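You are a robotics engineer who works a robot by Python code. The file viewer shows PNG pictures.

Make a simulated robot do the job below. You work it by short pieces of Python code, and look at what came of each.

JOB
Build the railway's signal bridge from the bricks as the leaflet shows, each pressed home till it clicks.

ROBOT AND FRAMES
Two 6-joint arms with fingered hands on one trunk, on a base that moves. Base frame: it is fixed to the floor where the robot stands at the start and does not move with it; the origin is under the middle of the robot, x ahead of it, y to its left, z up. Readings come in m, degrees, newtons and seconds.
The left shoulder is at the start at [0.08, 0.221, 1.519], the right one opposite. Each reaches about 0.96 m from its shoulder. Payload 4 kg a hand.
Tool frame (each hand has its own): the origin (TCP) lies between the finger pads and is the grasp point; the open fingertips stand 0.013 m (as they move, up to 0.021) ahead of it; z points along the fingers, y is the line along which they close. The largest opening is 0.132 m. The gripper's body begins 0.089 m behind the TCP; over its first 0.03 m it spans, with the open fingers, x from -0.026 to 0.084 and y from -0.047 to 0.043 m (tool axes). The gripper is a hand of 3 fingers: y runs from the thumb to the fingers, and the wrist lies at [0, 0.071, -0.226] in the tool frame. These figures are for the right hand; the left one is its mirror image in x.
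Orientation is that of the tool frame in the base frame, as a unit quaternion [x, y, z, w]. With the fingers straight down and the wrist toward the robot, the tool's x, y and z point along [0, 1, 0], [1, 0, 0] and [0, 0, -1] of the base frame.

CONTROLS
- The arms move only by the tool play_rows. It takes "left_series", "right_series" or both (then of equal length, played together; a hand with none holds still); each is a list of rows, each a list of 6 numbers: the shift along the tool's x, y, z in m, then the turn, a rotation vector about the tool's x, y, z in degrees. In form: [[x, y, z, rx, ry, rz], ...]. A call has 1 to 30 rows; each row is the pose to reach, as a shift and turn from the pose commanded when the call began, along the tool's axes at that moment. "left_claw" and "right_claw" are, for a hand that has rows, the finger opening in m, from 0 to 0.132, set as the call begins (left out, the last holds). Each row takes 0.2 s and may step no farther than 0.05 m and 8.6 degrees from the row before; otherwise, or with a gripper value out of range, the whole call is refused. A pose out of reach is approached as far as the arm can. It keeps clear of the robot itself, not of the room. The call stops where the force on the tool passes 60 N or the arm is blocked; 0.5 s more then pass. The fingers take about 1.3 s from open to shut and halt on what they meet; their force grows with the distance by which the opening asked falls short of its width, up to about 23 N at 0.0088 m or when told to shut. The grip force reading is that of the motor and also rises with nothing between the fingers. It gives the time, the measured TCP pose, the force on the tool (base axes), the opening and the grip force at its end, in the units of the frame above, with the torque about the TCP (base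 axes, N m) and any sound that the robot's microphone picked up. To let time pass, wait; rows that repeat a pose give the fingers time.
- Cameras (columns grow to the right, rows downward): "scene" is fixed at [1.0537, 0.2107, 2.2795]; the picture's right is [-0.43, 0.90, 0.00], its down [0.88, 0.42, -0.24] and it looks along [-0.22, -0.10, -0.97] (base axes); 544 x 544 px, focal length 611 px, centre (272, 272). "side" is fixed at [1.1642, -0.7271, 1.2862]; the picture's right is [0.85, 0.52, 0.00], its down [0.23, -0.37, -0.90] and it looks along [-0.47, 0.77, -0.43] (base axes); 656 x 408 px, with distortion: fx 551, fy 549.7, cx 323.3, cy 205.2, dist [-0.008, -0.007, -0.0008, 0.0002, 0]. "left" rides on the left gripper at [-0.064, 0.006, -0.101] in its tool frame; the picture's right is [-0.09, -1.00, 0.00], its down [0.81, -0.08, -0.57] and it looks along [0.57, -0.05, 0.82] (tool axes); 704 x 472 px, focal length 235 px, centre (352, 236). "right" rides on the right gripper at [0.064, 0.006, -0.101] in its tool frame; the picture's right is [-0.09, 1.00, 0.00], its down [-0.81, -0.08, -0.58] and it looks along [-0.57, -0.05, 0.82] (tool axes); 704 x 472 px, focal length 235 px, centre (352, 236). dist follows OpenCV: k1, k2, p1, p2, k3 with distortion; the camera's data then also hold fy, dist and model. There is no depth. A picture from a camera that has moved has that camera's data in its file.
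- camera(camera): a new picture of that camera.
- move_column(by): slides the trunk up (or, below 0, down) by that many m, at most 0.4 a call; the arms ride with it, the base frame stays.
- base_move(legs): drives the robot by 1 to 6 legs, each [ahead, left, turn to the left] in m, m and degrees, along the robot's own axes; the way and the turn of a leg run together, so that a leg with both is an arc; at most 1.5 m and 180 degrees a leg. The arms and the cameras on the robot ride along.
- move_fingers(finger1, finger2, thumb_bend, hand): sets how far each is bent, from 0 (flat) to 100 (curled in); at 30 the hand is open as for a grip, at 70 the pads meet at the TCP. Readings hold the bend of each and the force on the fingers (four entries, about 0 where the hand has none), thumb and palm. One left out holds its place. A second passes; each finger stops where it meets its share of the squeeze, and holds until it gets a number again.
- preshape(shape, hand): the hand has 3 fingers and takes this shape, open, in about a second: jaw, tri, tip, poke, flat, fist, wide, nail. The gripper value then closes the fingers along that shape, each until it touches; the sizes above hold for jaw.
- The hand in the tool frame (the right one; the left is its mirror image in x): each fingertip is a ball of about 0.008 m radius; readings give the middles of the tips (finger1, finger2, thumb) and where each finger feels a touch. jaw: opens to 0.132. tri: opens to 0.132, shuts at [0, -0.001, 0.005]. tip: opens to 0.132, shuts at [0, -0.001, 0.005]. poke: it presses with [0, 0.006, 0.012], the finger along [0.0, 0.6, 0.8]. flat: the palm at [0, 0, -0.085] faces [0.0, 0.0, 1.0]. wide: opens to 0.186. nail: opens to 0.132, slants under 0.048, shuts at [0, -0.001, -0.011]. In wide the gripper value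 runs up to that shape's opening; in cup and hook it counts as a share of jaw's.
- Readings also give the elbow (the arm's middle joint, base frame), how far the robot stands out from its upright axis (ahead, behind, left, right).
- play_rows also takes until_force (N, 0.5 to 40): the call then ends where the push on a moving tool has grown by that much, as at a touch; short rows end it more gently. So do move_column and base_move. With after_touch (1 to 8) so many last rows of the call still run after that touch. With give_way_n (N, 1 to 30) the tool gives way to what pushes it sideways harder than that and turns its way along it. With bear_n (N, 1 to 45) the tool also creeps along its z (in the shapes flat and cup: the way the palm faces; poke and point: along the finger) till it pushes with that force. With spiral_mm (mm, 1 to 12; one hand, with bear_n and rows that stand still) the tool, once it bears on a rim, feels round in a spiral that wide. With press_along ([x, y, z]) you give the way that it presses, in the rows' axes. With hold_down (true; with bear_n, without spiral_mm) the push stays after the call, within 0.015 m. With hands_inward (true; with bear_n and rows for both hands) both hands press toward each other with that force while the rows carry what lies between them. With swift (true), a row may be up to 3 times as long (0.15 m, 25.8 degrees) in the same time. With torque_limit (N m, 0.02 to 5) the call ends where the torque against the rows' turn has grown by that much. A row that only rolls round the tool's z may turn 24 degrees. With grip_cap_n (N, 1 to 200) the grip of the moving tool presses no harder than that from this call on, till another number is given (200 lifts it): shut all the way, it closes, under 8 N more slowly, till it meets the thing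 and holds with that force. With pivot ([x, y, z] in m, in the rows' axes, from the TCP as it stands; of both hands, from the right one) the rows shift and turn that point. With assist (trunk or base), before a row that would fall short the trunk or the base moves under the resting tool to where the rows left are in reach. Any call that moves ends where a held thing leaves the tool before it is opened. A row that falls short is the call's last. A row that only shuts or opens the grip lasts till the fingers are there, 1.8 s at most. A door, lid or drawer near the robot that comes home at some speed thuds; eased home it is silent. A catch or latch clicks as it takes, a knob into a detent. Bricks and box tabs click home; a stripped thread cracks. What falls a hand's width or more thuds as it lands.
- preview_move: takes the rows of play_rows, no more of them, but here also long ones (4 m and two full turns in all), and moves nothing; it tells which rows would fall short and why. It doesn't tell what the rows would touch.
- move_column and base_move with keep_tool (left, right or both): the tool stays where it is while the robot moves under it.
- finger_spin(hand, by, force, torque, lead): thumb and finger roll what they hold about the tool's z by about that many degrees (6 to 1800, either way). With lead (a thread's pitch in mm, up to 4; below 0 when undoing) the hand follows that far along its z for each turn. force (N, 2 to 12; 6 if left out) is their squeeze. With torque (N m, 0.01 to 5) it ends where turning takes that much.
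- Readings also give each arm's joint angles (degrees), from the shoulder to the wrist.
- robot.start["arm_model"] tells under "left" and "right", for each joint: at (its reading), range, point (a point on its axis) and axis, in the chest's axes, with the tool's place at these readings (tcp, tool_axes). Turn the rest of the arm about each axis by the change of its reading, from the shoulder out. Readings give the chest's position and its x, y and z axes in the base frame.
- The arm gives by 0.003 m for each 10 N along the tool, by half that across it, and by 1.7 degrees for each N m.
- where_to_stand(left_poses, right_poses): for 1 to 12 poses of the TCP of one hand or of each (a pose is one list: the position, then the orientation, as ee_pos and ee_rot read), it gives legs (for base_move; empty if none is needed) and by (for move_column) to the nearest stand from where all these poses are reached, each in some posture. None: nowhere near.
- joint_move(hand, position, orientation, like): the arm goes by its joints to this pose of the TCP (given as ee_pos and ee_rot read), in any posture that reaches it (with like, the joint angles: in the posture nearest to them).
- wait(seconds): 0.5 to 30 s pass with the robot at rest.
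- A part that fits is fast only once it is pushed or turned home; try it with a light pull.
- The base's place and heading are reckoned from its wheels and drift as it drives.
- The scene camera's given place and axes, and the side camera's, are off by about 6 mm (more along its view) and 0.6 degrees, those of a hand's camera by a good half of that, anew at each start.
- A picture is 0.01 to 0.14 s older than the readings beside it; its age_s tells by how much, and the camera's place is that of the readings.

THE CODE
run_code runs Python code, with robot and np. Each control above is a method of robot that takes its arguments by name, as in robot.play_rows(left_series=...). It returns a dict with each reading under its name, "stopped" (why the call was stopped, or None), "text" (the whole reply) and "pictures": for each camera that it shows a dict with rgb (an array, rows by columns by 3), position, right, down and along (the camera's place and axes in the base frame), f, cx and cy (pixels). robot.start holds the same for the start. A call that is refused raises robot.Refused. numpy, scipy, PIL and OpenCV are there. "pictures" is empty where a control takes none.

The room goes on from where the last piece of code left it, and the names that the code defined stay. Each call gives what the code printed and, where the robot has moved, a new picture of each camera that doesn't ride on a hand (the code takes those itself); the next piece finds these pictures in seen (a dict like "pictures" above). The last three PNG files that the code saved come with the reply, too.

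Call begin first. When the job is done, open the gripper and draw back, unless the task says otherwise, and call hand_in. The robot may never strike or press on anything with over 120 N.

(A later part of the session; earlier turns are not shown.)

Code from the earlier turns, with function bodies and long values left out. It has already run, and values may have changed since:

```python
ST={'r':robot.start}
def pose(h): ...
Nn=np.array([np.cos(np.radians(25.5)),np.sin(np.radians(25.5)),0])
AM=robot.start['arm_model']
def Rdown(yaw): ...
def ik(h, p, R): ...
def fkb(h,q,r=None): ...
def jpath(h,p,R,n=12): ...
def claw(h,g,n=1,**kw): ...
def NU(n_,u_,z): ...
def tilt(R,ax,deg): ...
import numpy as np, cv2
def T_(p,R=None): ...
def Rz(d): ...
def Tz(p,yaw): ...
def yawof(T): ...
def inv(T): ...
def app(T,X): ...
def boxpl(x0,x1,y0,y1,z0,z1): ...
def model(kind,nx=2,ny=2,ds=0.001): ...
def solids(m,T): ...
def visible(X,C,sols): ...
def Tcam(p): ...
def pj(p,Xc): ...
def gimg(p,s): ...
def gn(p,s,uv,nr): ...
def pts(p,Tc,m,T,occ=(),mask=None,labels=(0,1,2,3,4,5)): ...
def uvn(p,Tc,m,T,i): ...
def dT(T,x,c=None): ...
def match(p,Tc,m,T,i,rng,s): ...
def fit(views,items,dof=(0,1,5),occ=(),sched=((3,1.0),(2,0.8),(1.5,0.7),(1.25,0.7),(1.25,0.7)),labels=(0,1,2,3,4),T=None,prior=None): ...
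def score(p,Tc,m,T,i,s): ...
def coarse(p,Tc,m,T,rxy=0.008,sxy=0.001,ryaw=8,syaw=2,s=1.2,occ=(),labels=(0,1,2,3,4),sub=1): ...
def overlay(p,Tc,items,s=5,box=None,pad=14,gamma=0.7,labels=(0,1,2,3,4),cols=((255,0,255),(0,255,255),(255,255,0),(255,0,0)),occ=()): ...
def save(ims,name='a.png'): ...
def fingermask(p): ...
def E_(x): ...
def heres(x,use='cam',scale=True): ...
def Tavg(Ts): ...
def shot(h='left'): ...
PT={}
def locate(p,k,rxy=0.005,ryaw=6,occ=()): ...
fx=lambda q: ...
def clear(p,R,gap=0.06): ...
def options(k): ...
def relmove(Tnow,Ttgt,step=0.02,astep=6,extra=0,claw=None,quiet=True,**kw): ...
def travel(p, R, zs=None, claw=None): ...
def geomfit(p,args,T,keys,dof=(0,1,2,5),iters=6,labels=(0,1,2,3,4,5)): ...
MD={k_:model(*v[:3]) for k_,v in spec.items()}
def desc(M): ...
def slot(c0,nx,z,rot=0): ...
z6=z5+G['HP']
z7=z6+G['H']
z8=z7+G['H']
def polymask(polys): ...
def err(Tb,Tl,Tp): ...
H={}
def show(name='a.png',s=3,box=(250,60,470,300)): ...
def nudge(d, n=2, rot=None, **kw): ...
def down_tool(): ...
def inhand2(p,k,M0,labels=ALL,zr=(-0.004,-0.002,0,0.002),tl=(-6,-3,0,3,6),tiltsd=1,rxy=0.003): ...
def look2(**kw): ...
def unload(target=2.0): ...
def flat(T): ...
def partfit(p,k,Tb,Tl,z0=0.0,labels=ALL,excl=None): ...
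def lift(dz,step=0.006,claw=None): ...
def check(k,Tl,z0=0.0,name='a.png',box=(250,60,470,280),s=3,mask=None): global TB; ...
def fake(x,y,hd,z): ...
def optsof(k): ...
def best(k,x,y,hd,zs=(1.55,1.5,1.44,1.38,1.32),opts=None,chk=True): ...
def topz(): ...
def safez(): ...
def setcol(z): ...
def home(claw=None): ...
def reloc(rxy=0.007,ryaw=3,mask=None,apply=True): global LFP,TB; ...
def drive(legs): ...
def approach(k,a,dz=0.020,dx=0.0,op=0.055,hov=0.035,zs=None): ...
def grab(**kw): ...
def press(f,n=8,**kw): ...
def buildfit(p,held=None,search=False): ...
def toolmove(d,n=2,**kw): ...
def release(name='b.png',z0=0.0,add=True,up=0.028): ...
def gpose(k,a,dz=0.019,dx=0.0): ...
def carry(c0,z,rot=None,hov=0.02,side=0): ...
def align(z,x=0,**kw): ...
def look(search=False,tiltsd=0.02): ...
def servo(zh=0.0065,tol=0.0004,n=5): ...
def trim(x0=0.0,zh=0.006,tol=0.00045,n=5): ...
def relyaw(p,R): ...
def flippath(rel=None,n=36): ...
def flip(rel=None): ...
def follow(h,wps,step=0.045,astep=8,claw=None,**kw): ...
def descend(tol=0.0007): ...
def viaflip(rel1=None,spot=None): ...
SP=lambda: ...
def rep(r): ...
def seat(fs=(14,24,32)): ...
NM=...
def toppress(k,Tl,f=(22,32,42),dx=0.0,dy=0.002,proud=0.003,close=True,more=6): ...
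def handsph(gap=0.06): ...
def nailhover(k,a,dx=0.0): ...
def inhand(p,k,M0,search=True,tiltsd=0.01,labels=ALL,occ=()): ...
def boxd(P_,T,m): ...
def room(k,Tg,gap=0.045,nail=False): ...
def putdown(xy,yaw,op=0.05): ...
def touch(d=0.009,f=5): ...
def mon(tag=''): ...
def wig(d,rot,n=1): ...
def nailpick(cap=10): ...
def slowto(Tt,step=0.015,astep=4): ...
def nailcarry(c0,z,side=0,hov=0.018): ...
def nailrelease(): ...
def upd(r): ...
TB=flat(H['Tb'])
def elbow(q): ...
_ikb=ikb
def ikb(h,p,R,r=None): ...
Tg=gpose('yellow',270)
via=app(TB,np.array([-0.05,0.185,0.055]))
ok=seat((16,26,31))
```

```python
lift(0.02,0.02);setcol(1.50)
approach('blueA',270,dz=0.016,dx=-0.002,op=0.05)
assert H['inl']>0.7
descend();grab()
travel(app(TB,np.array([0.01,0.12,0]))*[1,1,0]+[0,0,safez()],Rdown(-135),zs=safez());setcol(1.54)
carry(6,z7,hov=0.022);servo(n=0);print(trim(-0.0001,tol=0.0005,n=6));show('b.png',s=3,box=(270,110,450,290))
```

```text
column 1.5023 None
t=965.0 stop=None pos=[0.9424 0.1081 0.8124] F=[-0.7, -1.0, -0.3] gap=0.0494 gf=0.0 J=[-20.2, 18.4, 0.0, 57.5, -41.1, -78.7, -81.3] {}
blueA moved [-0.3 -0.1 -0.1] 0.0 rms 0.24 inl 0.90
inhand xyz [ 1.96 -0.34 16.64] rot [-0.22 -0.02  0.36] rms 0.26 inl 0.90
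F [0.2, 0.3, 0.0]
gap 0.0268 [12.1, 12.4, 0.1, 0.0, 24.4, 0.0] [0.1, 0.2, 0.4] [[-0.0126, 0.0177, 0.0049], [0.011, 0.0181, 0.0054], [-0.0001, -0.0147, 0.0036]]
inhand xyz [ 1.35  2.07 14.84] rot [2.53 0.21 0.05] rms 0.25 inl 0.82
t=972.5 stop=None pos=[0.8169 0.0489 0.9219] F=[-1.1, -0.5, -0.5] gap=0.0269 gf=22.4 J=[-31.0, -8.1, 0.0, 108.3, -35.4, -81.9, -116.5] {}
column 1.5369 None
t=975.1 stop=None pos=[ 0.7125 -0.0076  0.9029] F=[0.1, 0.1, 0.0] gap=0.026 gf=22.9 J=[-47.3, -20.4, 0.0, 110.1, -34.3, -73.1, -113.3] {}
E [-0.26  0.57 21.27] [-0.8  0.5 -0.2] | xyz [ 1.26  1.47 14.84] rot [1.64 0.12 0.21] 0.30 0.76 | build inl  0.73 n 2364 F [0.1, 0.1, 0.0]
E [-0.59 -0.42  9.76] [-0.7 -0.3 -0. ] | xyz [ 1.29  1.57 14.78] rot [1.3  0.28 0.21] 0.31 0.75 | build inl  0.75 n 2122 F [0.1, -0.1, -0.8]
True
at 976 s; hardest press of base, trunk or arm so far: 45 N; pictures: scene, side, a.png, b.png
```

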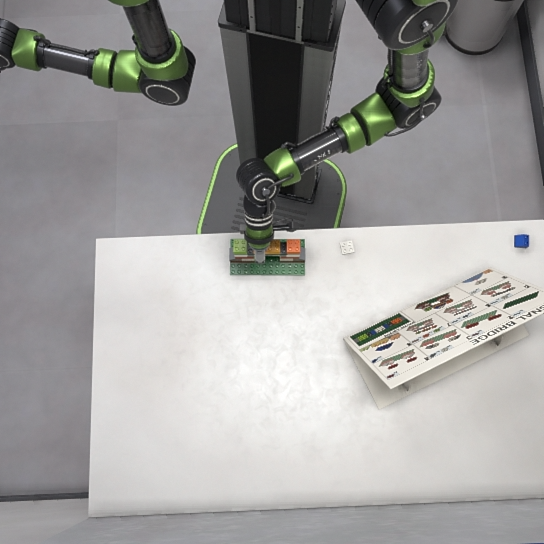

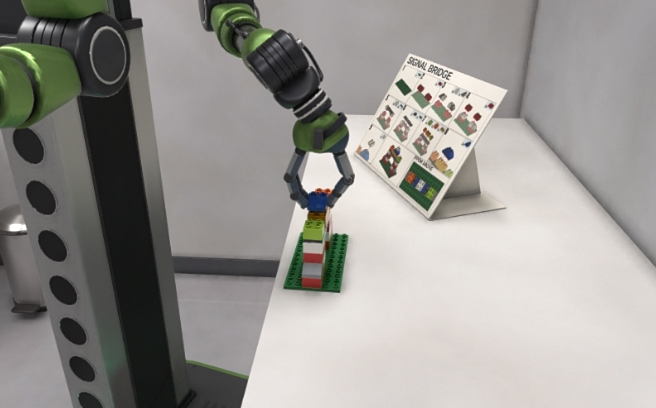

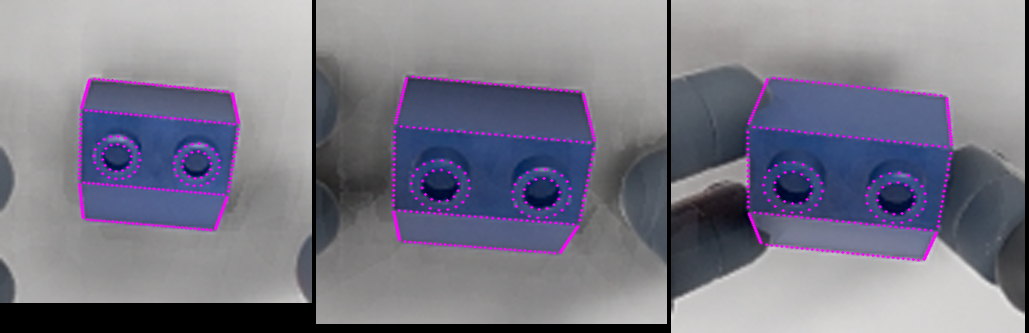

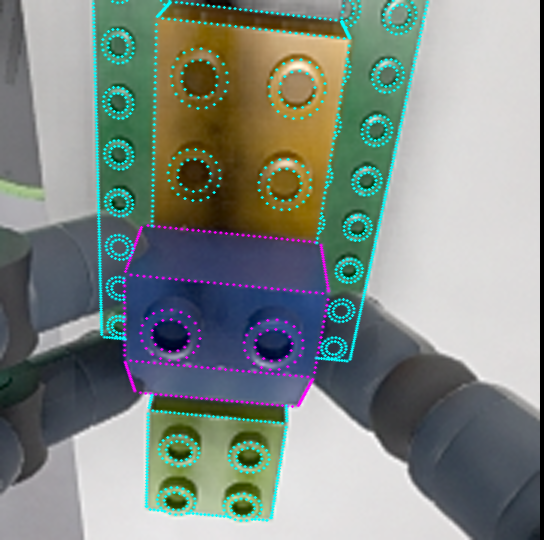

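```python
nudge([0.0003,0.0002,-0.0035],n=4);look();print(trim(-0.0001,tol=0.0005,n=4))
ok=seat((15,21,26));print(ok)
if ok:
    release()
    for a in (90,270):
        Tg=gpose('blueB',a,0.016)
        print(a,np.round(relyaw(Tg[:3,3],Tg[:3,:3])),[round(clear(Tg[:3,3]+[0,0,h],Tg[:3,:3]),3) for h in (0,0.04,0.1,0.16)],[int(ikb('left',Tg[:3,3]+[0,0,h],Tg[:3,:3])[1]) for h in (0,0.04,0.1,0.16)])
```

```text
E [0.09 0.54 6.69] [-0.7 -0.3 -0. ] | xyz [ 1.35  1.59 14.8 ] rot [1.3  0.37 0.17] 0.30 0.75 | build inl  0.75 n 2112 F [0.6, -0.3, -0.2]
E [0.19 0.09 6.26] [-0.7 -0.5 -0.1] | xyz [ 1.36  1.59 14.84] rot [1.29 0.38 0.27] 0.30 0.78 | build inl  0.75 n 2083 F [0.6, -0.3, 0.0]
True
  z 0.8867 F [-1.3, -0.6, 1.2] gap 0.0260 ff [11.5, 11.6, 22.6] ['stopped in row 8 (left hand): the force on the tool changed ']
E [ 0.16 -0.14  3.38] [-0.8 -0.5 -0.2] | xyz [ 1.44  1.62 14.79] rot [1.18 0.42 0.3 ] 0.30 0.77 | build inl  0.77 n 2057 F [-1.3, -0.6, 1.2]
  z 0.8826 F [-3.3, 0.0, 13.8] gap 0.0261 ff [13.1, 13.3, 23.8] ['heard: click']
E [ 0.28 -0.16  0.08] [-0.5 -0.7 -0.3] | xyz [ 1.51  1.69 14.21] rot [1.24 0.58 0.24] 0.29 0.78 | build inl  0.78 n 1994 F [-3.3, 0.0, 13.8]
True
unloaded [0.09 0.61 1.25]
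 build [ 0.02 -0.9   0.1 ] yaw -63.98 tilt [-0.14  0.04] rms 0.33 inl 0.73 n 2731
blueA ERR xyz [ 0.7  -0.01 -0.57] rot [-0.02 -1.05  0.03] rms 0.26 inl 0.86
90 [-78.  98.] [np.float64(0.038), np.float64(0.047), np.float64(0.066), np.float64(0.089)] [-99, 28, 20, 11]
270 [102.  98.] [np.float64(0.048), np.float64(0.056), np.float64(0.075), np.float64(0.098)] [11, 11, 11, 11]
at 990 s; hardest press of base, trunk or arm so far: 45 N; pictures: scene, side, b.png
```

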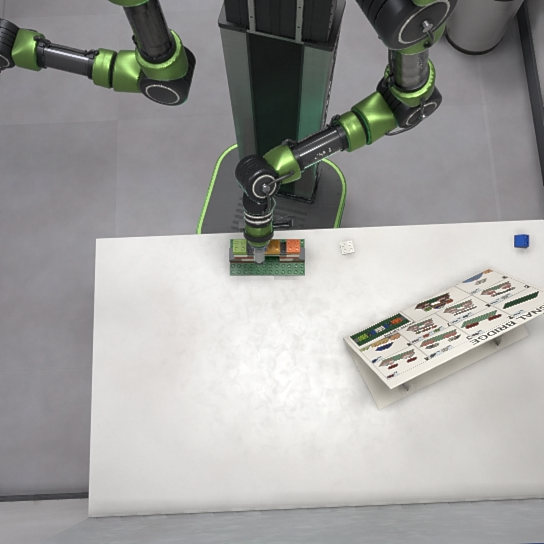

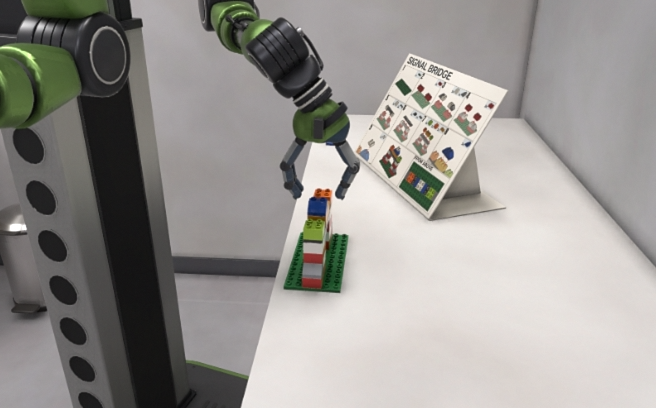

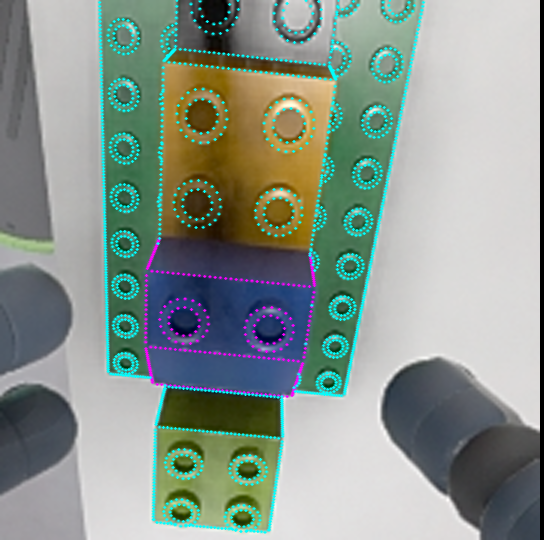

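```python
def cylpath(pa,ya,pb,yb,zs):
    S=np.array(ST['r']['chest axes']).T@np.array(AM['left']['point'][1])+ST['r']['chest position'];hd=ST['r']['robot x, y, heading'][2]
    def cyl(p,y):
        d=p-S;az=np.degrees(np.arctan2(d[1],d[0]));az=(az-hd+180)%360-180+hd;return np.array([az,np.hypot(d[0],d[1]),(y-az+180)%360-180])
    a,b=cyl(pa,ya),cyl(pb,yb);o=[]
    for t in np.linspace(0,1,16):
        c=a+(b-a)*t;o.append((np.array([S[0]+c[1]*np.cos(np.radians(c[0])),S[1]+c[1]*np.sin(np.radians(c[0])),zs]),Rdown(c[0]+c[2])))
    qs=[_ikb('left',*x) for x in o];el=[elbow(q) for q,m in qs if q is not None]
    return 'rel %.0f..%.0f margin %.0f clear %.3f elbow y %.3f'%(a[2],b[2],min(m for q,m in qs),min(clear(*x) for x in o),min([e[1] for e in el if e[0]<0.06]+[9]))
r0=ST['r']
for n_,u_,hd in ((0.327,-0.295,11.7),(0.33,-0.28,26.5),(0.29,-0.27,31),(0.27,-0.25,31),(0.27,-0.22,35)):
    x,y,_=NU(n_,u_,0);ST['r']=fake(x,y,hd,1.51);print(n_,u_,hd)
    for k_,a in (('blueB',90),('wp',180),('wp',270)):
        Tg=gpose(k_,a,0.016 if k_!='wp' else 0.0)
        print('  ',k_,a,[int(ikb('left',Tg[:3,3]+[0,0,h],Tg[:3,:3])[1]) for h in (0,0.04)],cylpath(app(TB,np.array([-0.016,0,0])),yawof(TB)-90,Tg[:3,3],yawof(PT[k_])+a,0.935))
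ST['r']=r0
```

```text
0.327 -0.295 11.7
   blueB 90 [28, 25] rel -134..-78 margin 8 clear 0.018 elbow y 0.219
   wp 180 [-50, -50] rel -134..-167 margin 15 clear 0.224 elbow y 0.197
   wp 270 [22, 16] rel -134..-77 margin -1 clear 0.233 elbow y 0.237
0.33 -0.28 26.5
   blueB 90 [28, 20] rel -136..-71 margin 3 clear 0.032 elbow y 0.235
   wp 180 [37, 34] rel -136..-155 margin 18 clear 0.227 elbow y 0.274
   wp 270 [17, 11] rel -136..-65 margin -7 clear 0.239 elbow y 0.263
0.29 -0.27 31
   blueB 90 [24, 19] rel -140..-63 margin 0 clear 0.044 elbow y 9.000
   wp 180 [45, 42] rel -140..-154 margin 23 clear 0.228 elbow y 0.240
   wp 270 [17, 11] rel -140..-64 margin -7 clear 0.242 elbow y 0.239
0.27 -0.25 31
   blueB 90 [26, 17] rel -140..-60 margin -2 clear 0.047 elbow y 9.000
   wp 180 [48, 46] rel -140..-151 margin 26 clear 0.228 elbow y 0.242
   wp 270 [17, 10] rel -140..-61 margin -8 clear 0.243 elbow y 9.000
0.27 -0.22 35
   blueB 90 [23, 14] rel -138..-56 margin -5 clear 0.049 elbow y 9.000
   wp 180 [52, 50] rel -138..-145 margin 29 clear 0.228 elbow y 0.243
   wp 270 [15, 9] rel -138..-55 margin -10 clear 0.244 elbow y 9.000
at 990 s; hardest press of base, trunk or arm so far: 45 N; pictures: none, as the robot has not moved
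```

```python
lift(0.025,0.015)
x,y,hd=ST['r']['robot x, y, heading'];tg=NU(0.31,-0.275,0);d=Rz(-hd)@(tg-np.array([x,y,0]));print(d)
drive([[float(d[0]),float(d[1]),0],[0,0,28-hd]]);setcol(1.51);home();p=reloc()
Tg=gpose('blueB',90,0.016,0.0005);yB=yawof(PT['blueB'])+90
v1=NU(0.57,0.14,0.87);v2=NU(0.54,0.37,0.85)
print(cylpath(pose('left')[0],yawof(TB)-90,v1,-50,safez()));print(cylpath(v1,-50,v2,yB,0.87));print(cylpath(v2,yB,Tg[:3,3],yB,0.85))
```

```text
[-0.0206  0.0138  0.    ]
drive None [0.3985, -0.1126, 28.0] [0.6418, 0.0796, 0.9353]
column 1.5118 None
t=995.1 stop=None pos=[0.6934 0.022  0.9402] F=[0.5, -0.5, -0.3] gap=0.0544 gf=0.1 J=[-53.9, -13.2, 0.0, 114.1, -31.1, -75.7, -127.5] {}
 build [-0.08  0.29  0.06] yaw -63.76 tilt [-0.17  0.16] rms 0.35 inl 0.70 n 3808
shift [-0.1  2.3] 0.22
rel -138..-120 margin 27 clear 0.152 elbow y 0.176
rel -120..-74 margin 14 clear 0.084 elbow y 0.177
rel -74..-67 margin 14 clear 0.057 elbow y 9.000
at 995 s; hardest press of base, trunk or arm so far: 45 N; pictures: scene, side
```

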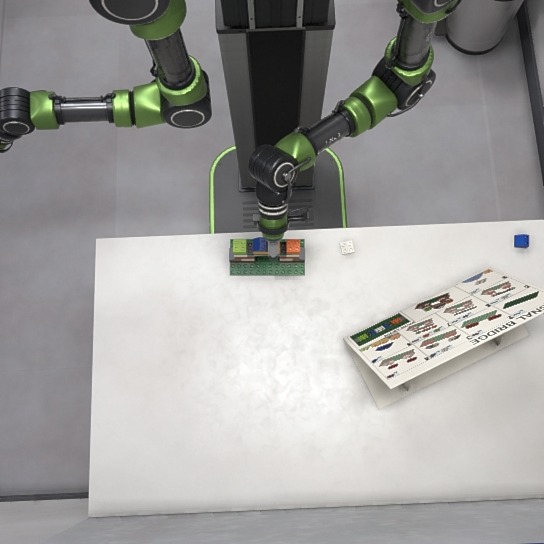

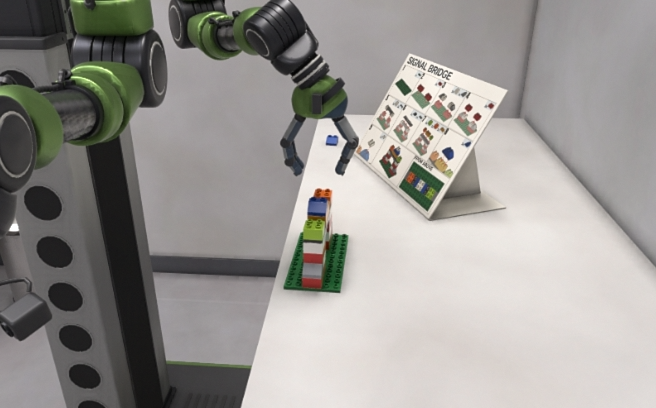

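```python
bestv=None
for n_,u_,y_ in ((0.63,0.10,-40),(0.65,0.08,-45),(0.62,0.14,-30),(0.66,0.05,-55),(0.64,0.12,-35)):
    v=NU(n_,u_,0.88);print(n_,u_,y_,cylpath(pose('left')[0],yawof(TB)-90,v,y_,safez()),'|',cylpath(v,y_,v2,yB,0.88))
```

```text
0.63 0.1 -40 rel -138..-96 margin 12 clear 0.153 elbow y 0.209 | rel -96..-74 margin 12 clear 0.067 elbow y 0.209
0.65 0.08 -45 rel -138..-96 margin 12 clear 0.151 elbow y 0.215 | rel -96..-74 margin 12 clear 0.061 elbow y 0.215
0.62 0.14 -30 rel -138..-94 margin 10 clear 0.141 elbow y 0.210 | rel -94..-74 margin 12 clear 0.071 elbow y 0.210
0.66 0.05 -55 rel -138..-100 margin 14 clear 0.155 elbow y 0.218 | rel -100..-74 margin 12 clear 0.058 elbow y 0.217
0.64 0.12 -35 rel -138..-93 margin 10 clear 0.141 elbow y 0.214 | rel -93..-74 margin 12 clear 0.065 elbow y 0.214
at 995 s; hardest press of base, trunk or arm so far: 45 N; pictures: none, as the robot has not moved
```

```python
v1=NU(0.65,0.08,0.88)
travel(v1,Rdown(-45),zs=safez());travel(v2,Rdown(yB),zs=0.88)
approach('blueB',90,dz=0.016,dx=0.001,op=0.05,hov=0.04,zs=0.85)
```

```text
t=999.0 stop=None pos=[0.554  0.3509 0.8802] F=[0.3, -0.8, 0.2] gap=0.0544 gf=0.0 J=[9.1, -12.3, 0.0, 103.2, -39.9, -95.6, -84.4] {}
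t=1002.3 stop=None pos=[0.3259 0.5664 0.8528] F=[1.4, -0.1, 0.0] gap=0.0544 gf=0.0 J=[58.4, 15.5, 0.0, 66.8, -36.6, -98.4, -67.0] {}
t=1003.3 stop=None pos=[0.3781 0.575  0.8145] F=[0.5, -0.3, 0.6] gap=0.0503 gf=0.0 J=[52.2, 21.3, 0.0, 51.7, -34.1, -94.7, -56.8] {}
blueB moved [ 1.4 -1.  -1.5] -0.2 rms 0.26 inl 0.85
at 1003 s; hardest press of base, trunk or arm so far: 45 N; pictures: scene, side, a.png
```

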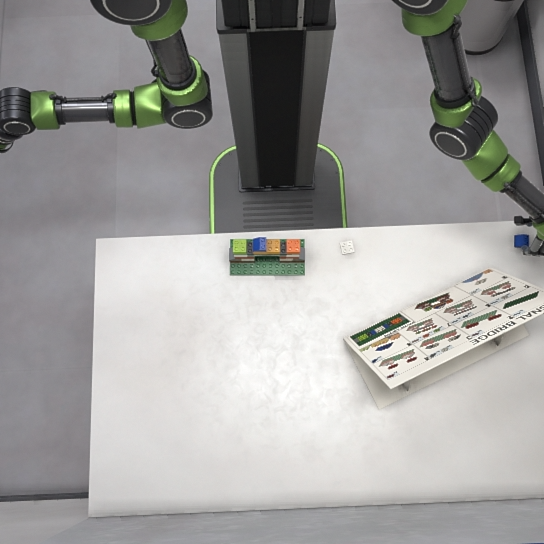

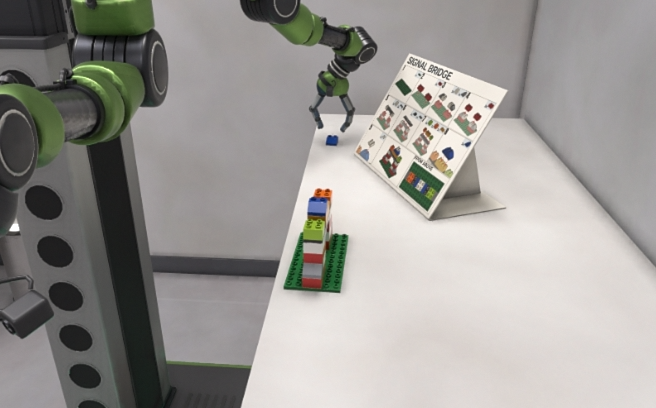

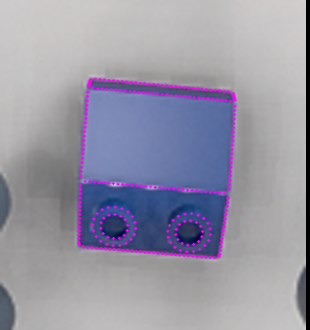

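```python
descend();grab()
travel(v2,Rdown(yB),zs=0.85);travel(v1,Rdown(-45),zs=0.88)
carry(4,z7,side=-1);servo(n=0);print(trim(-0.0002,tol=0.0005,n=6));show('b.png',s=3,box=(270,110,450,290))
```

```text
inhand xyz [-1.36 -1.62 17.75] rot [-0.19 -0.1   0.03] rms 0.26 inl 0.88
inhand xyz [-1.32 -0.32 16.06] rot [-0.19 -0.16  0.09] rms 0.26 inl 0.88
F [0.2, 0.4, 1.4]
gap 0.028 [12.6, 11.1, 0.0, 0.0, 22.3, 0.0] [0.1, 0.2, 1.5] [[-0.0113, 0.0176, 0.0057], [0.0121, 0.0165, 0.0041], [-0.0002, -0.0142, 0.0033]]
inhand xyz [-1.08  1.61 15.27] rot [ 2.38 -2.15  1.18] rms 0.28 inl 0.85
t=1011.1 stop=None pos=[0.3287 0.5674 0.85  ] F=[-0.1, -0.4, 0.1] gap=0.0283 gf=23.3 J=[58.0, 15.8, 0.0, 66.6, -36.5, -98.8, -66.7] {}
t=1013.7 stop=None pos=[0.5523 0.348  0.8806] F=[-0.2, 0.1, 0.3] gap=0.0283 gf=22.9 J=[8.8, -12.7, 0.0, 104.1, -39.8, -95.8, -84.6] {}
t=1018.6 stop=None pos=[0.6958 0.0286 0.9119] F=[-0.8, -0.5, 0.6] gap=0.0269 gf=22.8 J=[-50.2, -13.2, 0.0, 110.2, -27.8, -71.3, -126.9] {}
E [-6.84  4.55 28.32] [-1.4 -0.6  1.2] | xyz [-1.22  0.19 14.99] rot [ 1.15 -1.72  0.1 ] 0.28 0.82 | build inl  0.73 n 2611 F [-0.8, -0.5, 0.6]
E [-1.32 -0.9   9.17] [-0.8  0.  -0.4] | xyz [-1.11  0.36 15.05] rot [ 0.41 -1.57  0.57] 0.28 0.83 | build inl  0.75 n 2567 F [0.4, 0.0, -0.4]
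E [-0.45 -0.13  8.37] [-0.6 -0.1 -0.7] | xyz [-1.15  0.4  14.9 ] rot [ 0.16 -1.39  0.85] 0.27 0.84 | build inl  0.75 n 2566 F [-0.4, -0.4, 0.1]
E [-0.38 -0.25  7.68] [-0.9 -0.2 -0.3] | xyz [-1.11  0.52 14.96] rot [-0.16 -1.28  0.9 ] 0.28 0.83 | build inl  0.75 n 2575 F [0.6, -0.4, 0.7]
True
at 1022 s; hardest press of base, trunk or arm so far: 45 N; pictures: scene, side, a.png, b.png
```

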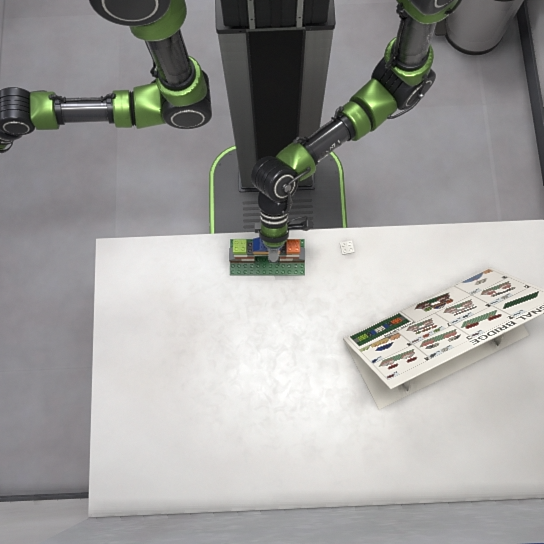

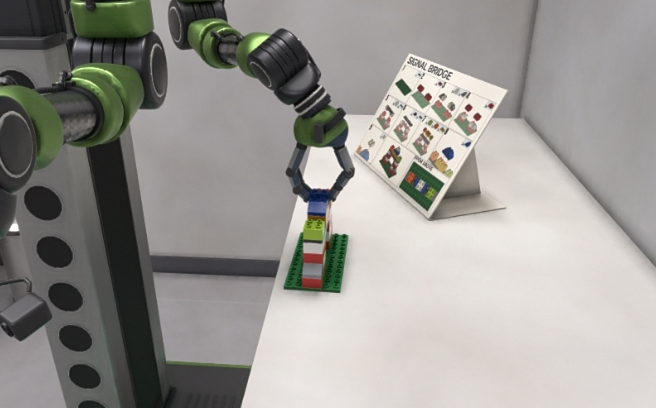

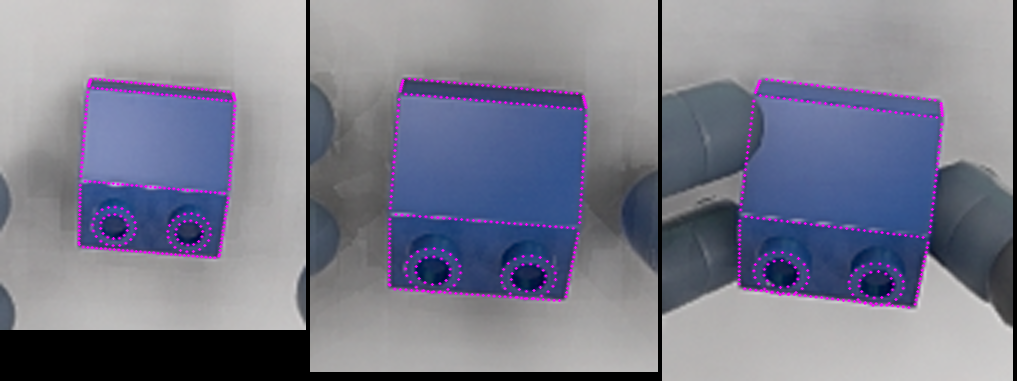

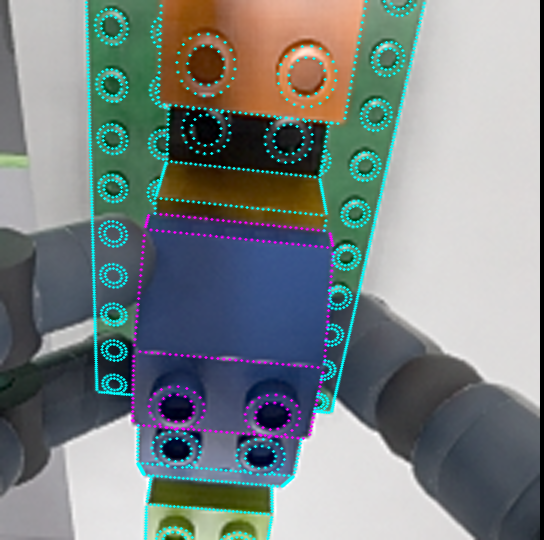

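```python
ok=seat((15,21,26));print(ok)
if ok:
    release()
    Tg=gpose('wp',180,0.0);print(room('wp',Tg,0.043,True),room('wp',T_([0,0,0.05])@Tg,0.043,True),[int(ikb('left',Tg[:3,3]+[0,0,h],Tg[:3,:3])[1]) for h in (0,0.05,0.15)],(inv(TB)@PT['wp'])[:2,3])
```

```text
z 0.8859 F [-1.3, -1.2, 1.8] gap 0.0274 ff [11.5, 10.7, 21.5] ['stopped in row 9 (left hand): the force on the tool changed ']
E [-0.13  0.02  2.93] [-1.1 -0.3 -0.5] | xyz [-1.11  0.72 14.69] rot [-0.37 -1.16  1.22] 0.29 0.83 | build inl  0.74 n 2540 F [-1.3, -1.2, 1.8]
  z 0.8821 F [-1.1, 0.9, 12.2] gap 0.0275 ff [12.9, 11.8, 23.9] ['heard: click']
E [ 0.41 -0.   -0.57] [-0.6 -0.7 -0.6] | xyz [-0.74  0.78 14.47] rot [-0.05 -0.87  1.4 ] 0.31 0.80 | build inl  0.74 n 2551 F [-1.1, 0.9, 12.2]
True
unloaded [ 0.66 -0.03  1.25]
 build [-1.12 -0.48  0.24] yaw -63.96 tilt [-0.01 -0.08] rms 0.33 inl 0.73 n 3315
blueB ERR xyz [-0.42 -0.04 -0.96] rot [ 0.3  -0.11 -0.41] rms 0.31 inl 0.82
{} {} [40, 37, 24] [-0.2071 -0.0274]
at 1032 s; hardest press of base, trunk or arm so far: 45 N; pictures: scene, side, b.png
```

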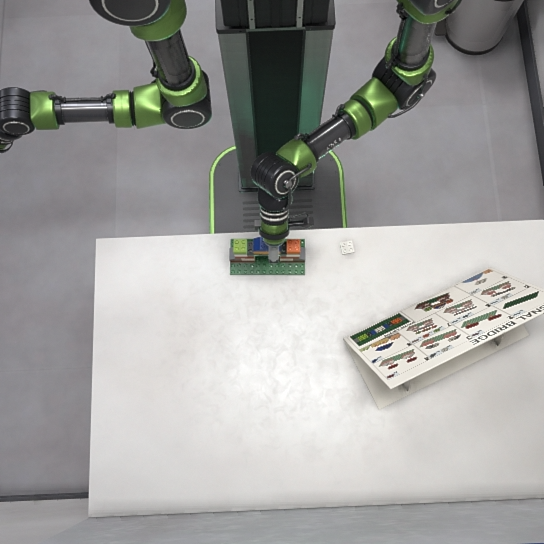

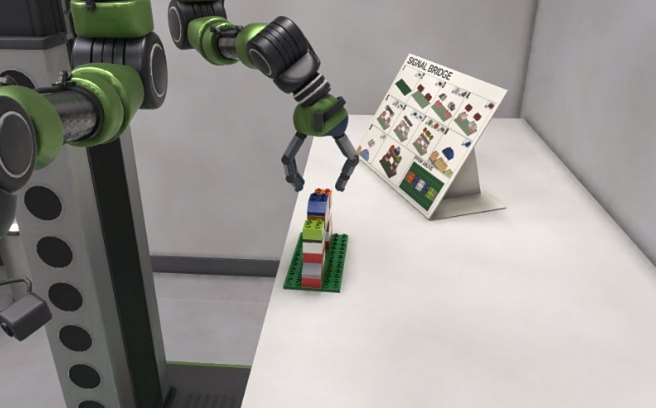

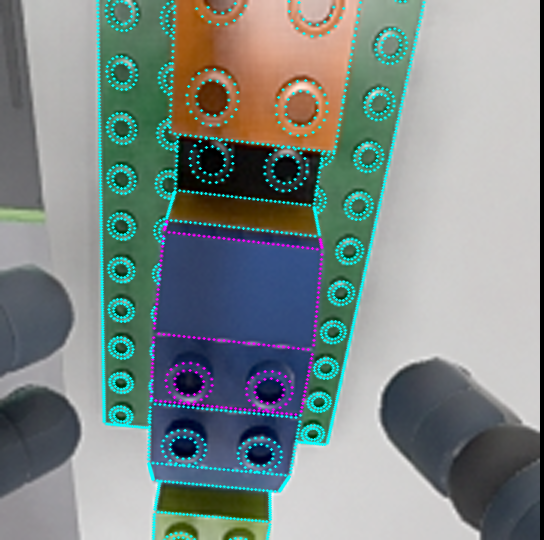

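```python
lift(0.02,0.02);upd(robot.preshape(shape='nail',hand='left'));claw('left',0.043,2)
PT['wp']=T_([0.003,0.001,0])@PT['wp']
Tg=gpose('wp',180,0.024);travel(Tg[:3,3],Tg[:3,:3],zs=safez())
p=shot();p['mask']=NM;locate(p,'wp',0.008,12)
save(overlay(p,p['T'],[(MD['wp'],PT['wp'])],s=3,pad=80),'b.png')
nailhover('wp',180);ok=nailpick(10);print(ok)
```

```text
t=1038.6 stop=None pos=[0.5912 0.1807 0.7817] F=[0.2, -0.3, -0.9] gap=0.0432 gf=0.2 J=[-23.5, -27.0, 0.0, 97.3, -35.6, -42.0, -122.1] {}
wp moved [ 1.9 -2.4] -4.4 rms 0.24 inl 0.90
wp moved [-0.2  0.2  0.4] 0.0 rms 0.25 inl 0.87
inhand xyz [ 0.95 -1.66  6.33] rot [ 0.26  0.   -0.16] rms 0.26 inl 0.87
inhand xyz [-0.51 -0.62  4.55] rot [ 0.27  0.02 -0.09] rms 0.26 inl 0.86
F [-0.7, -0.3, -1.7]
  z 0.7586 F [0.3, -0.6, 1.8] gap 0.0431 ff [0.1, 0.0, 1.7] ['stopped in row 11 (left hand): the force on the tool changed']
inhand xyz [-0.6   0.26 -0.69] rot [ 0.28  0.05 -0.01] rms 0.27 inl 0.83
  z 0.7589 F [0.0, 0.2, 3.3] gap 0.0261 ff [2.0, 2.2, 3.8] []
shut inhand xyz [-0.11 -0.21 -0.42] rot [ 0.27  0.24 -0.61] rms 0.26 inl 0.87 gap 0.0261 gf 4.5 [2.0, 2.2, 3.8] h 0.0004
up inhand xyz [ 0.3  -0.46  0.96] rot [ 0.37  0.81 -0.31] rms 0.28 inl 0.82 gap 0.0248 gf 5.1 [1.2, 1.3, 2.8] h 0.0006
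up inhand xyz [ 0.33 -1.16  1.73] rot [-0.9   0.97 -0.46] rms 0.29 inl 0.81 gap 0.0225 gf 10.1 [3.5, 3.5, 7.8] h 0.0017
up inhand xyz [-0.01 -0.97  1.51] rot [-2.14  0.15 -0.31] rms 0.29 inl 0.77 gap 0.0225 gf 9.4 [3.5, 3.5, 7.9] h 0.0040
up inhand xyz [ 0.49 -0.87  1.91] rot [-2.1   0.71 -0.21] rms 0.31 inl 0.75 gap 0.0223 gf 10.1 [4.3, 4.4, 9.6] h 0.0057
[[-0.0112, 0.0144, -0.0038], [0.0124, 0.0133, -0.0047], [-0.0005, -0.017, -0.0034]] [[-0.0125, 0.0187, -0.0109], [0.0115, 0.0193, -0.0113], [0.0001, -0.0197, -0.0126]]
True
at 1053 s; hardest press of base, trunk or arm so far: 45 N; pictures: scene, side, b.png, a.png
```

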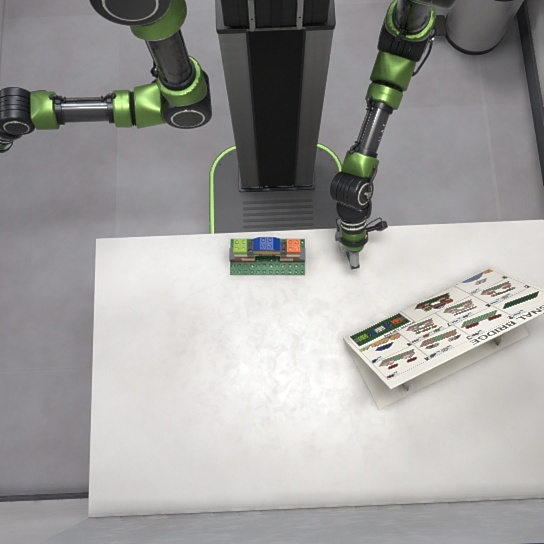

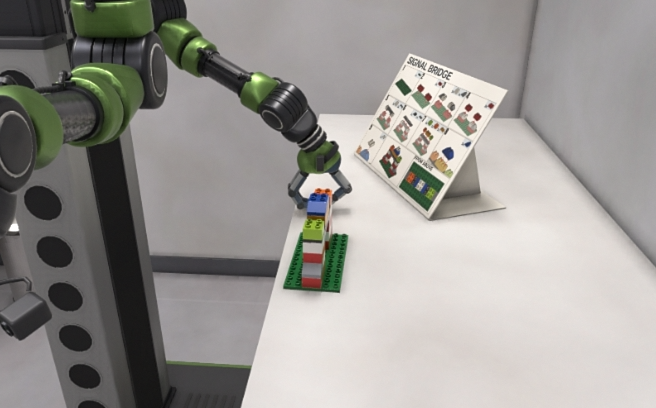

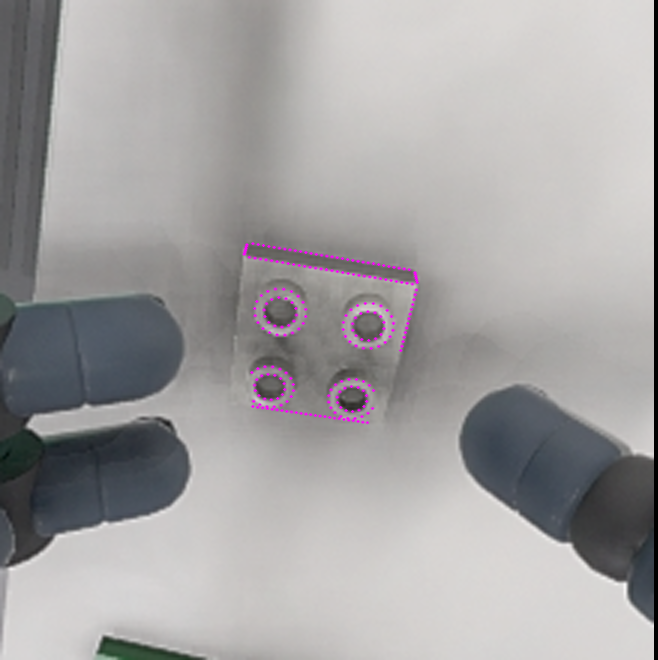

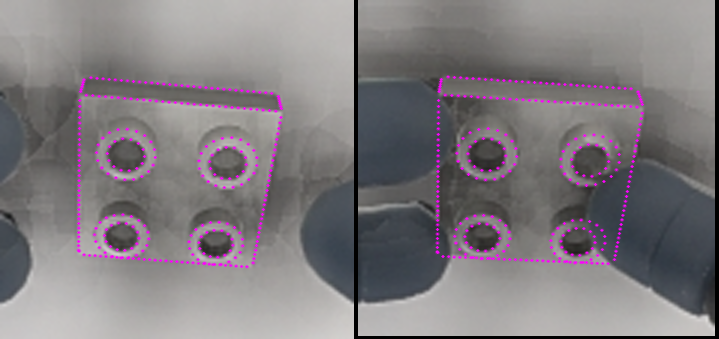

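```python
q=app(TB,np.array([-0.16,0.05,0]));p0,R0=pose('left')
slowto(T_(np.r_[q[:2],p0[2]+0.004],Rdown(yawof(TB)-90)))
assert wig(Nn*0.03,10,2)
assert H['M'][2,3]<0.003
nailcarry(5,z8,hov=0.016);servo(n=0);print(trim(-0.0002,tol=0.0005,n=6,zh=0.0055));show('b.png',s=3,box=(270,110,450,300))
```

```text
slow inhand xyz [ 0.45 -0.95  1.97] rot [-1.46 -0.05  0.06] rms 0.27 inl 0.83 gap 0.0223 gf 9.8 [4.5, 4.3, 9.4] h 0.0112
wig inhand xyz [ 0.41 -0.92  1.96] rot [-1.44 -0.21  0.15] rms 0.26 inl 0.85 gap 0.0223 gf 9.8 [4.3, 4.3, 9.4] h 0.0113
wig inhand xyz [ 0.54 -0.91  2.15] rot [-1.52 -0.04  0.12] rms 0.27 inl 0.84 gap 0.0223 gf 10.7 [4.3, 4.3, 9.3] h 0.0085
slow inhand xyz [0.75 0.14 2.7 ] rot [ 0.72 -0.13  0.98] rms 0.26 inl 0.88 gap 0.0222 gf 10.2 [4.3, 4.9, 9.0] h 0.1453
slow inhand xyz [ 0.22 -1.22  1.99] rot [-0.38  0.32 -0.36] rms 0.26 inl 0.85 gap 0.0221 gf 10.3 [4.3, 4.1, 8.6] h 0.1455
E [ 0.52  1.91 17.03] [-1.1 -0.4  1.2] | xyz [ 0.29 -1.18  2.09] rot [-0.62  0.42 -0.27] 0.26 0.84 | build inl  0.72 n 2252 F [-0.1, -0.5, 0.1]
E [ 0.78 -0.2   8.72] [-0.7 -1.   0.4] | xyz [ 0.16 -1.13  1.83] rot [-1.06  0.93 -0.43] 0.28 0.84 | build inl  0.75 n 2271 F [0.2, -0.2, -0.4]
E [-0.26  0.05  6.17] [-1.1  0.2 -0. ] | xyz [ 0.27 -1.12  2.03] rot [-1.47  0.72 -0.38] 0.29 0.84 | build inl  0.74 n 2237 F [-0.4, 0.4, -0.7]
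True
at 1065 s; hardest press of base, trunk or arm so far: 45 N; pictures: scene, side, b.png
```

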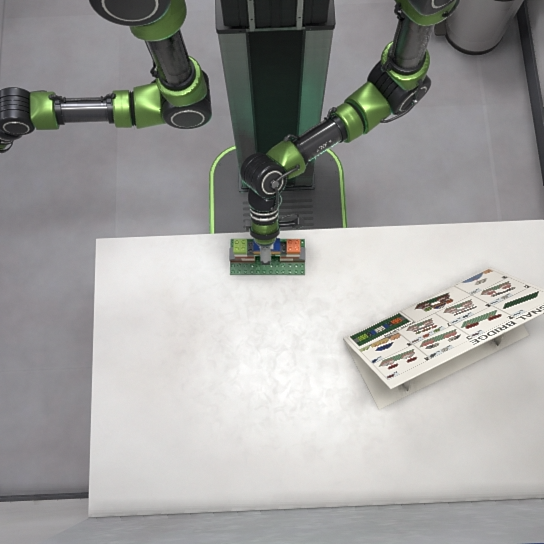

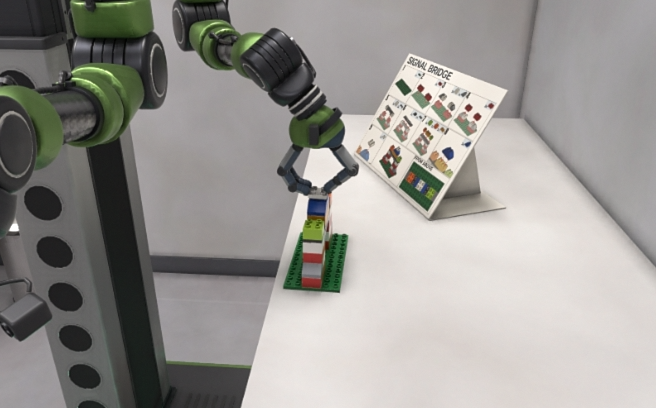

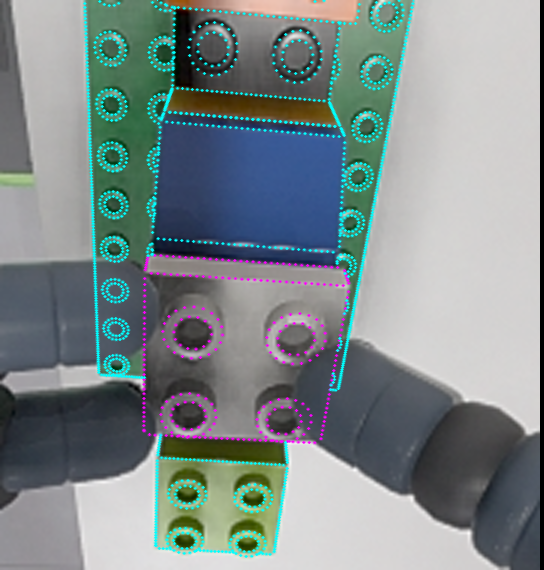

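```python
r=nudge([0.0001,0,-0.007],n=11,until_force=4);rep(r);look()
```

```text
z 0.8931 F [-0.2, -0.8, 0.4] gap 0.0224 ff [4.2, 4.9, 9.0] ['stopped in row 10 (left hand): the force on the tool changed']
E [-0.31  0.02  3.35] [-1.6  0.3  0. ] | xyz [ 0.29 -0.98  1.94] rot [-1.91  0.68 -0.21] 0.27 0.86 | build inl  0.76 n 2215 F [-0.2, -0.8, 0.4]
at 1067 s; hardest press of base, trunk or arm so far: 45 N; pictures: scene, side
```

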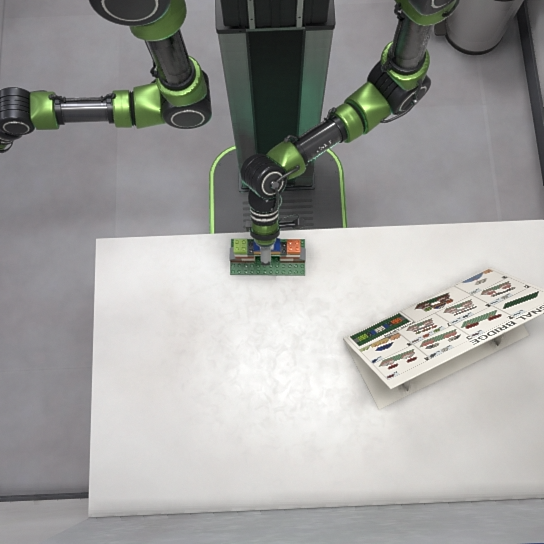

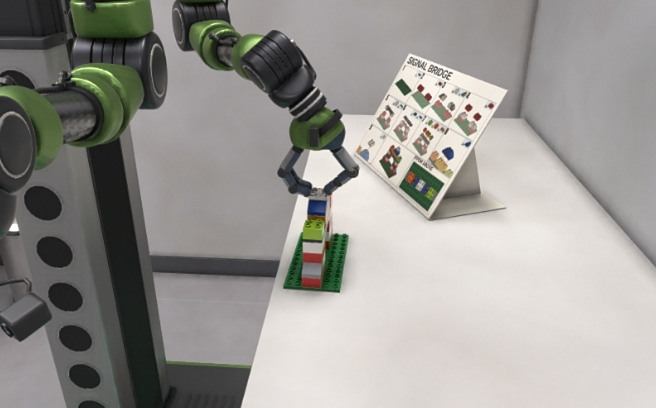

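```python
import inspect
p=robot.camera(camera='left')['pictures']['left']
from PIL import Image
Image.fromarray(p['rgb']).resize((1408,944),Image.LANCZOS).save('a.png')
```

```text
at 1067 s; hardest press of base, trunk or arm so far: 45 N; pictures: a.png
```

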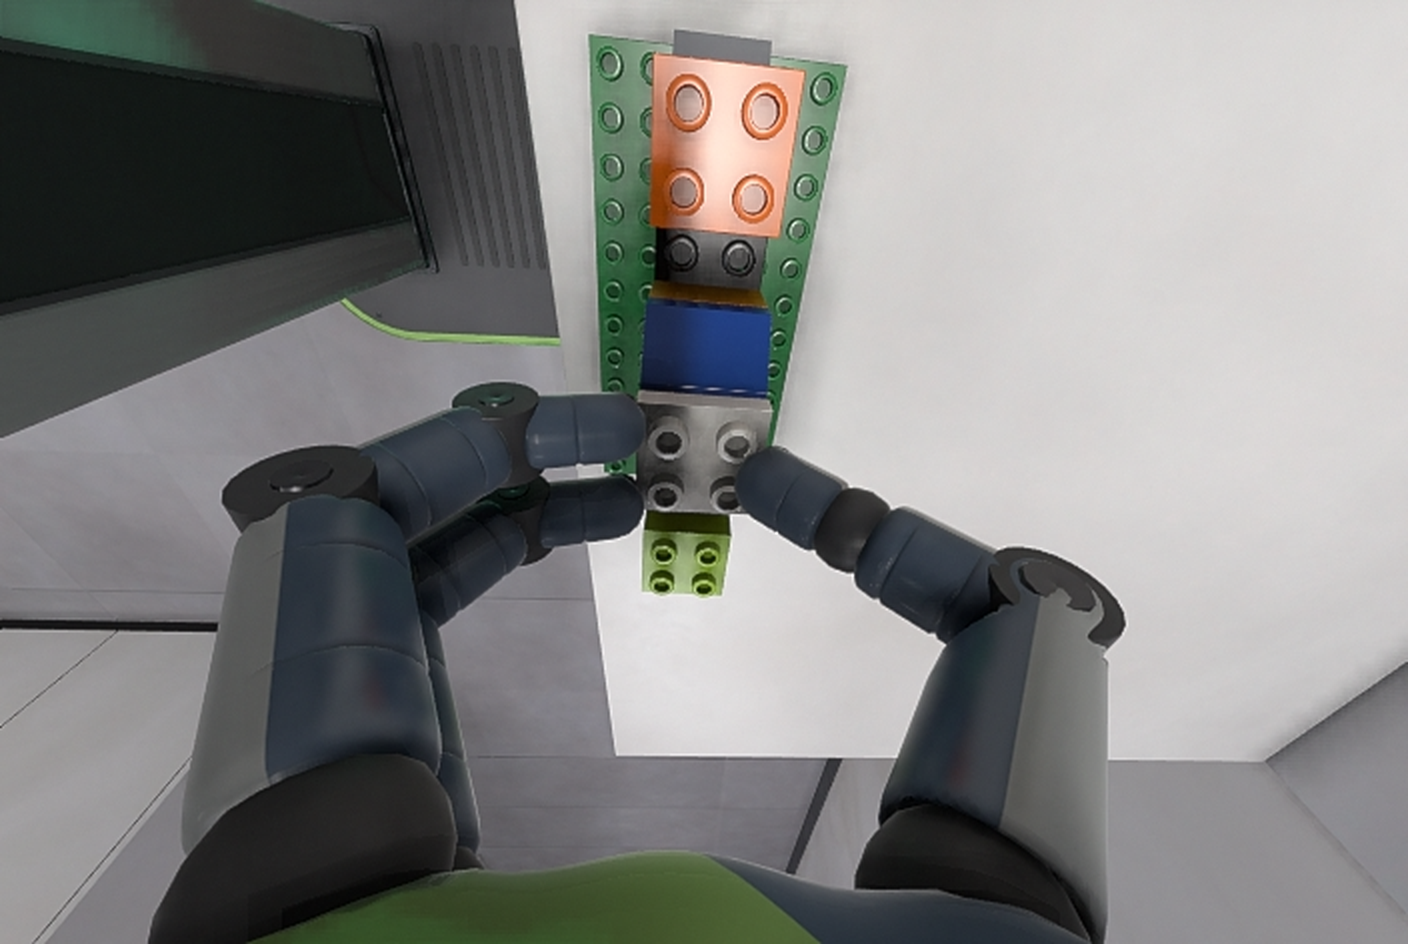

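```python
r=nudge([0.0002,0,-0.003],n=6,until_force=5);rep(r);look()
```

```text
z 0.8930 F [1.4, -1.3, 1.2] gap 0.0224 ff [4.3, 4.6, 9.9] ['stopped in row 6 (left hand): the force on the tool changed ']
E [-0.26  0.07  3.19] [-1.8  0.3  0. ] | xyz [ 0.36 -1.1   2.04] rot [-2.19  0.67 -0.17] 0.28 0.86 | build inl  0.75 n 2218 F [1.4, -1.3, 1.2]
at 1069 s; hardest press of base, trunk or arm so far: 45 N; pictures: scene, side
```

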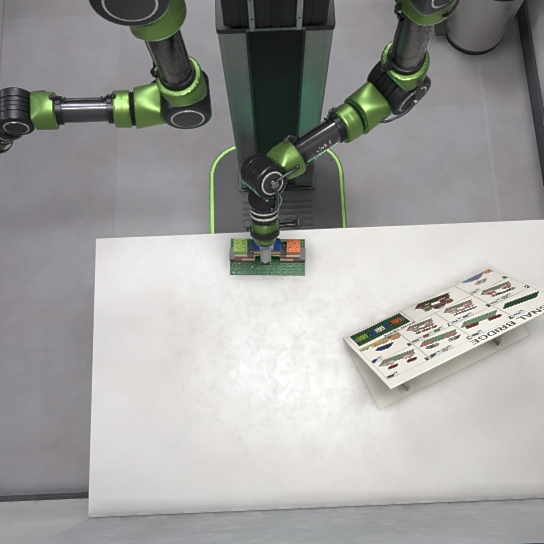

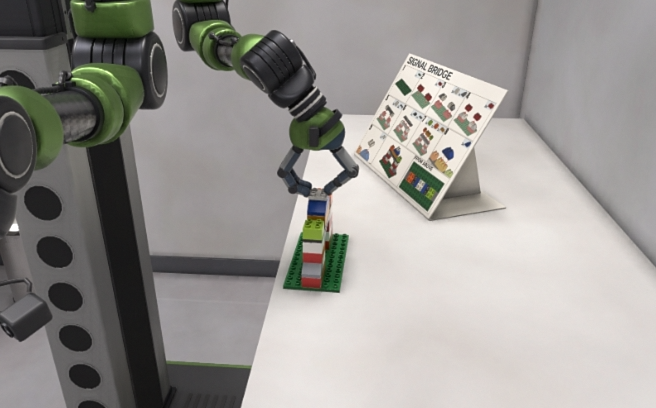

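```python
nailrelease();check('wp',H['Tl'],0.0025,name='a.png')
```

```text
z 0.8930 F [0.3, 0.2, 1.3] gap 0.0224 ff [4.2, 4.6, 9.8] []
  z 0.8926 F [-0.9, -0.3, 0.6] gap 0.0241 ff [0.1, 0.0, 0.6] []
  z 0.8924 F [0.7, -0.2, 0.3] gap 0.0278 ff [0.0, 0.0, 0.1] []
  z 0.8925 F [0.6, 0.7, -0.4] gap 0.0340 ff [0.0, 0.0, 0.0] []
  z 0.8925 F [0.3, 0.3, -0.5] gap 0.0434 ff [0.1, 0.0, 0.1] []
 build [-0.81  0.17 -0.39] yaw -64.23 tilt [-0.11 -0.05] rms 0.35 inl 0.70 n 3109
wp ERR xyz [0.12 0.41 3.72] rot [ 0.72  1.98 -0.1 ] rms 0.24 inl 0.90
at 1077 s; hardest press of base, trunk or arm so far: 45 N; pictures: scene, side, a.png
```

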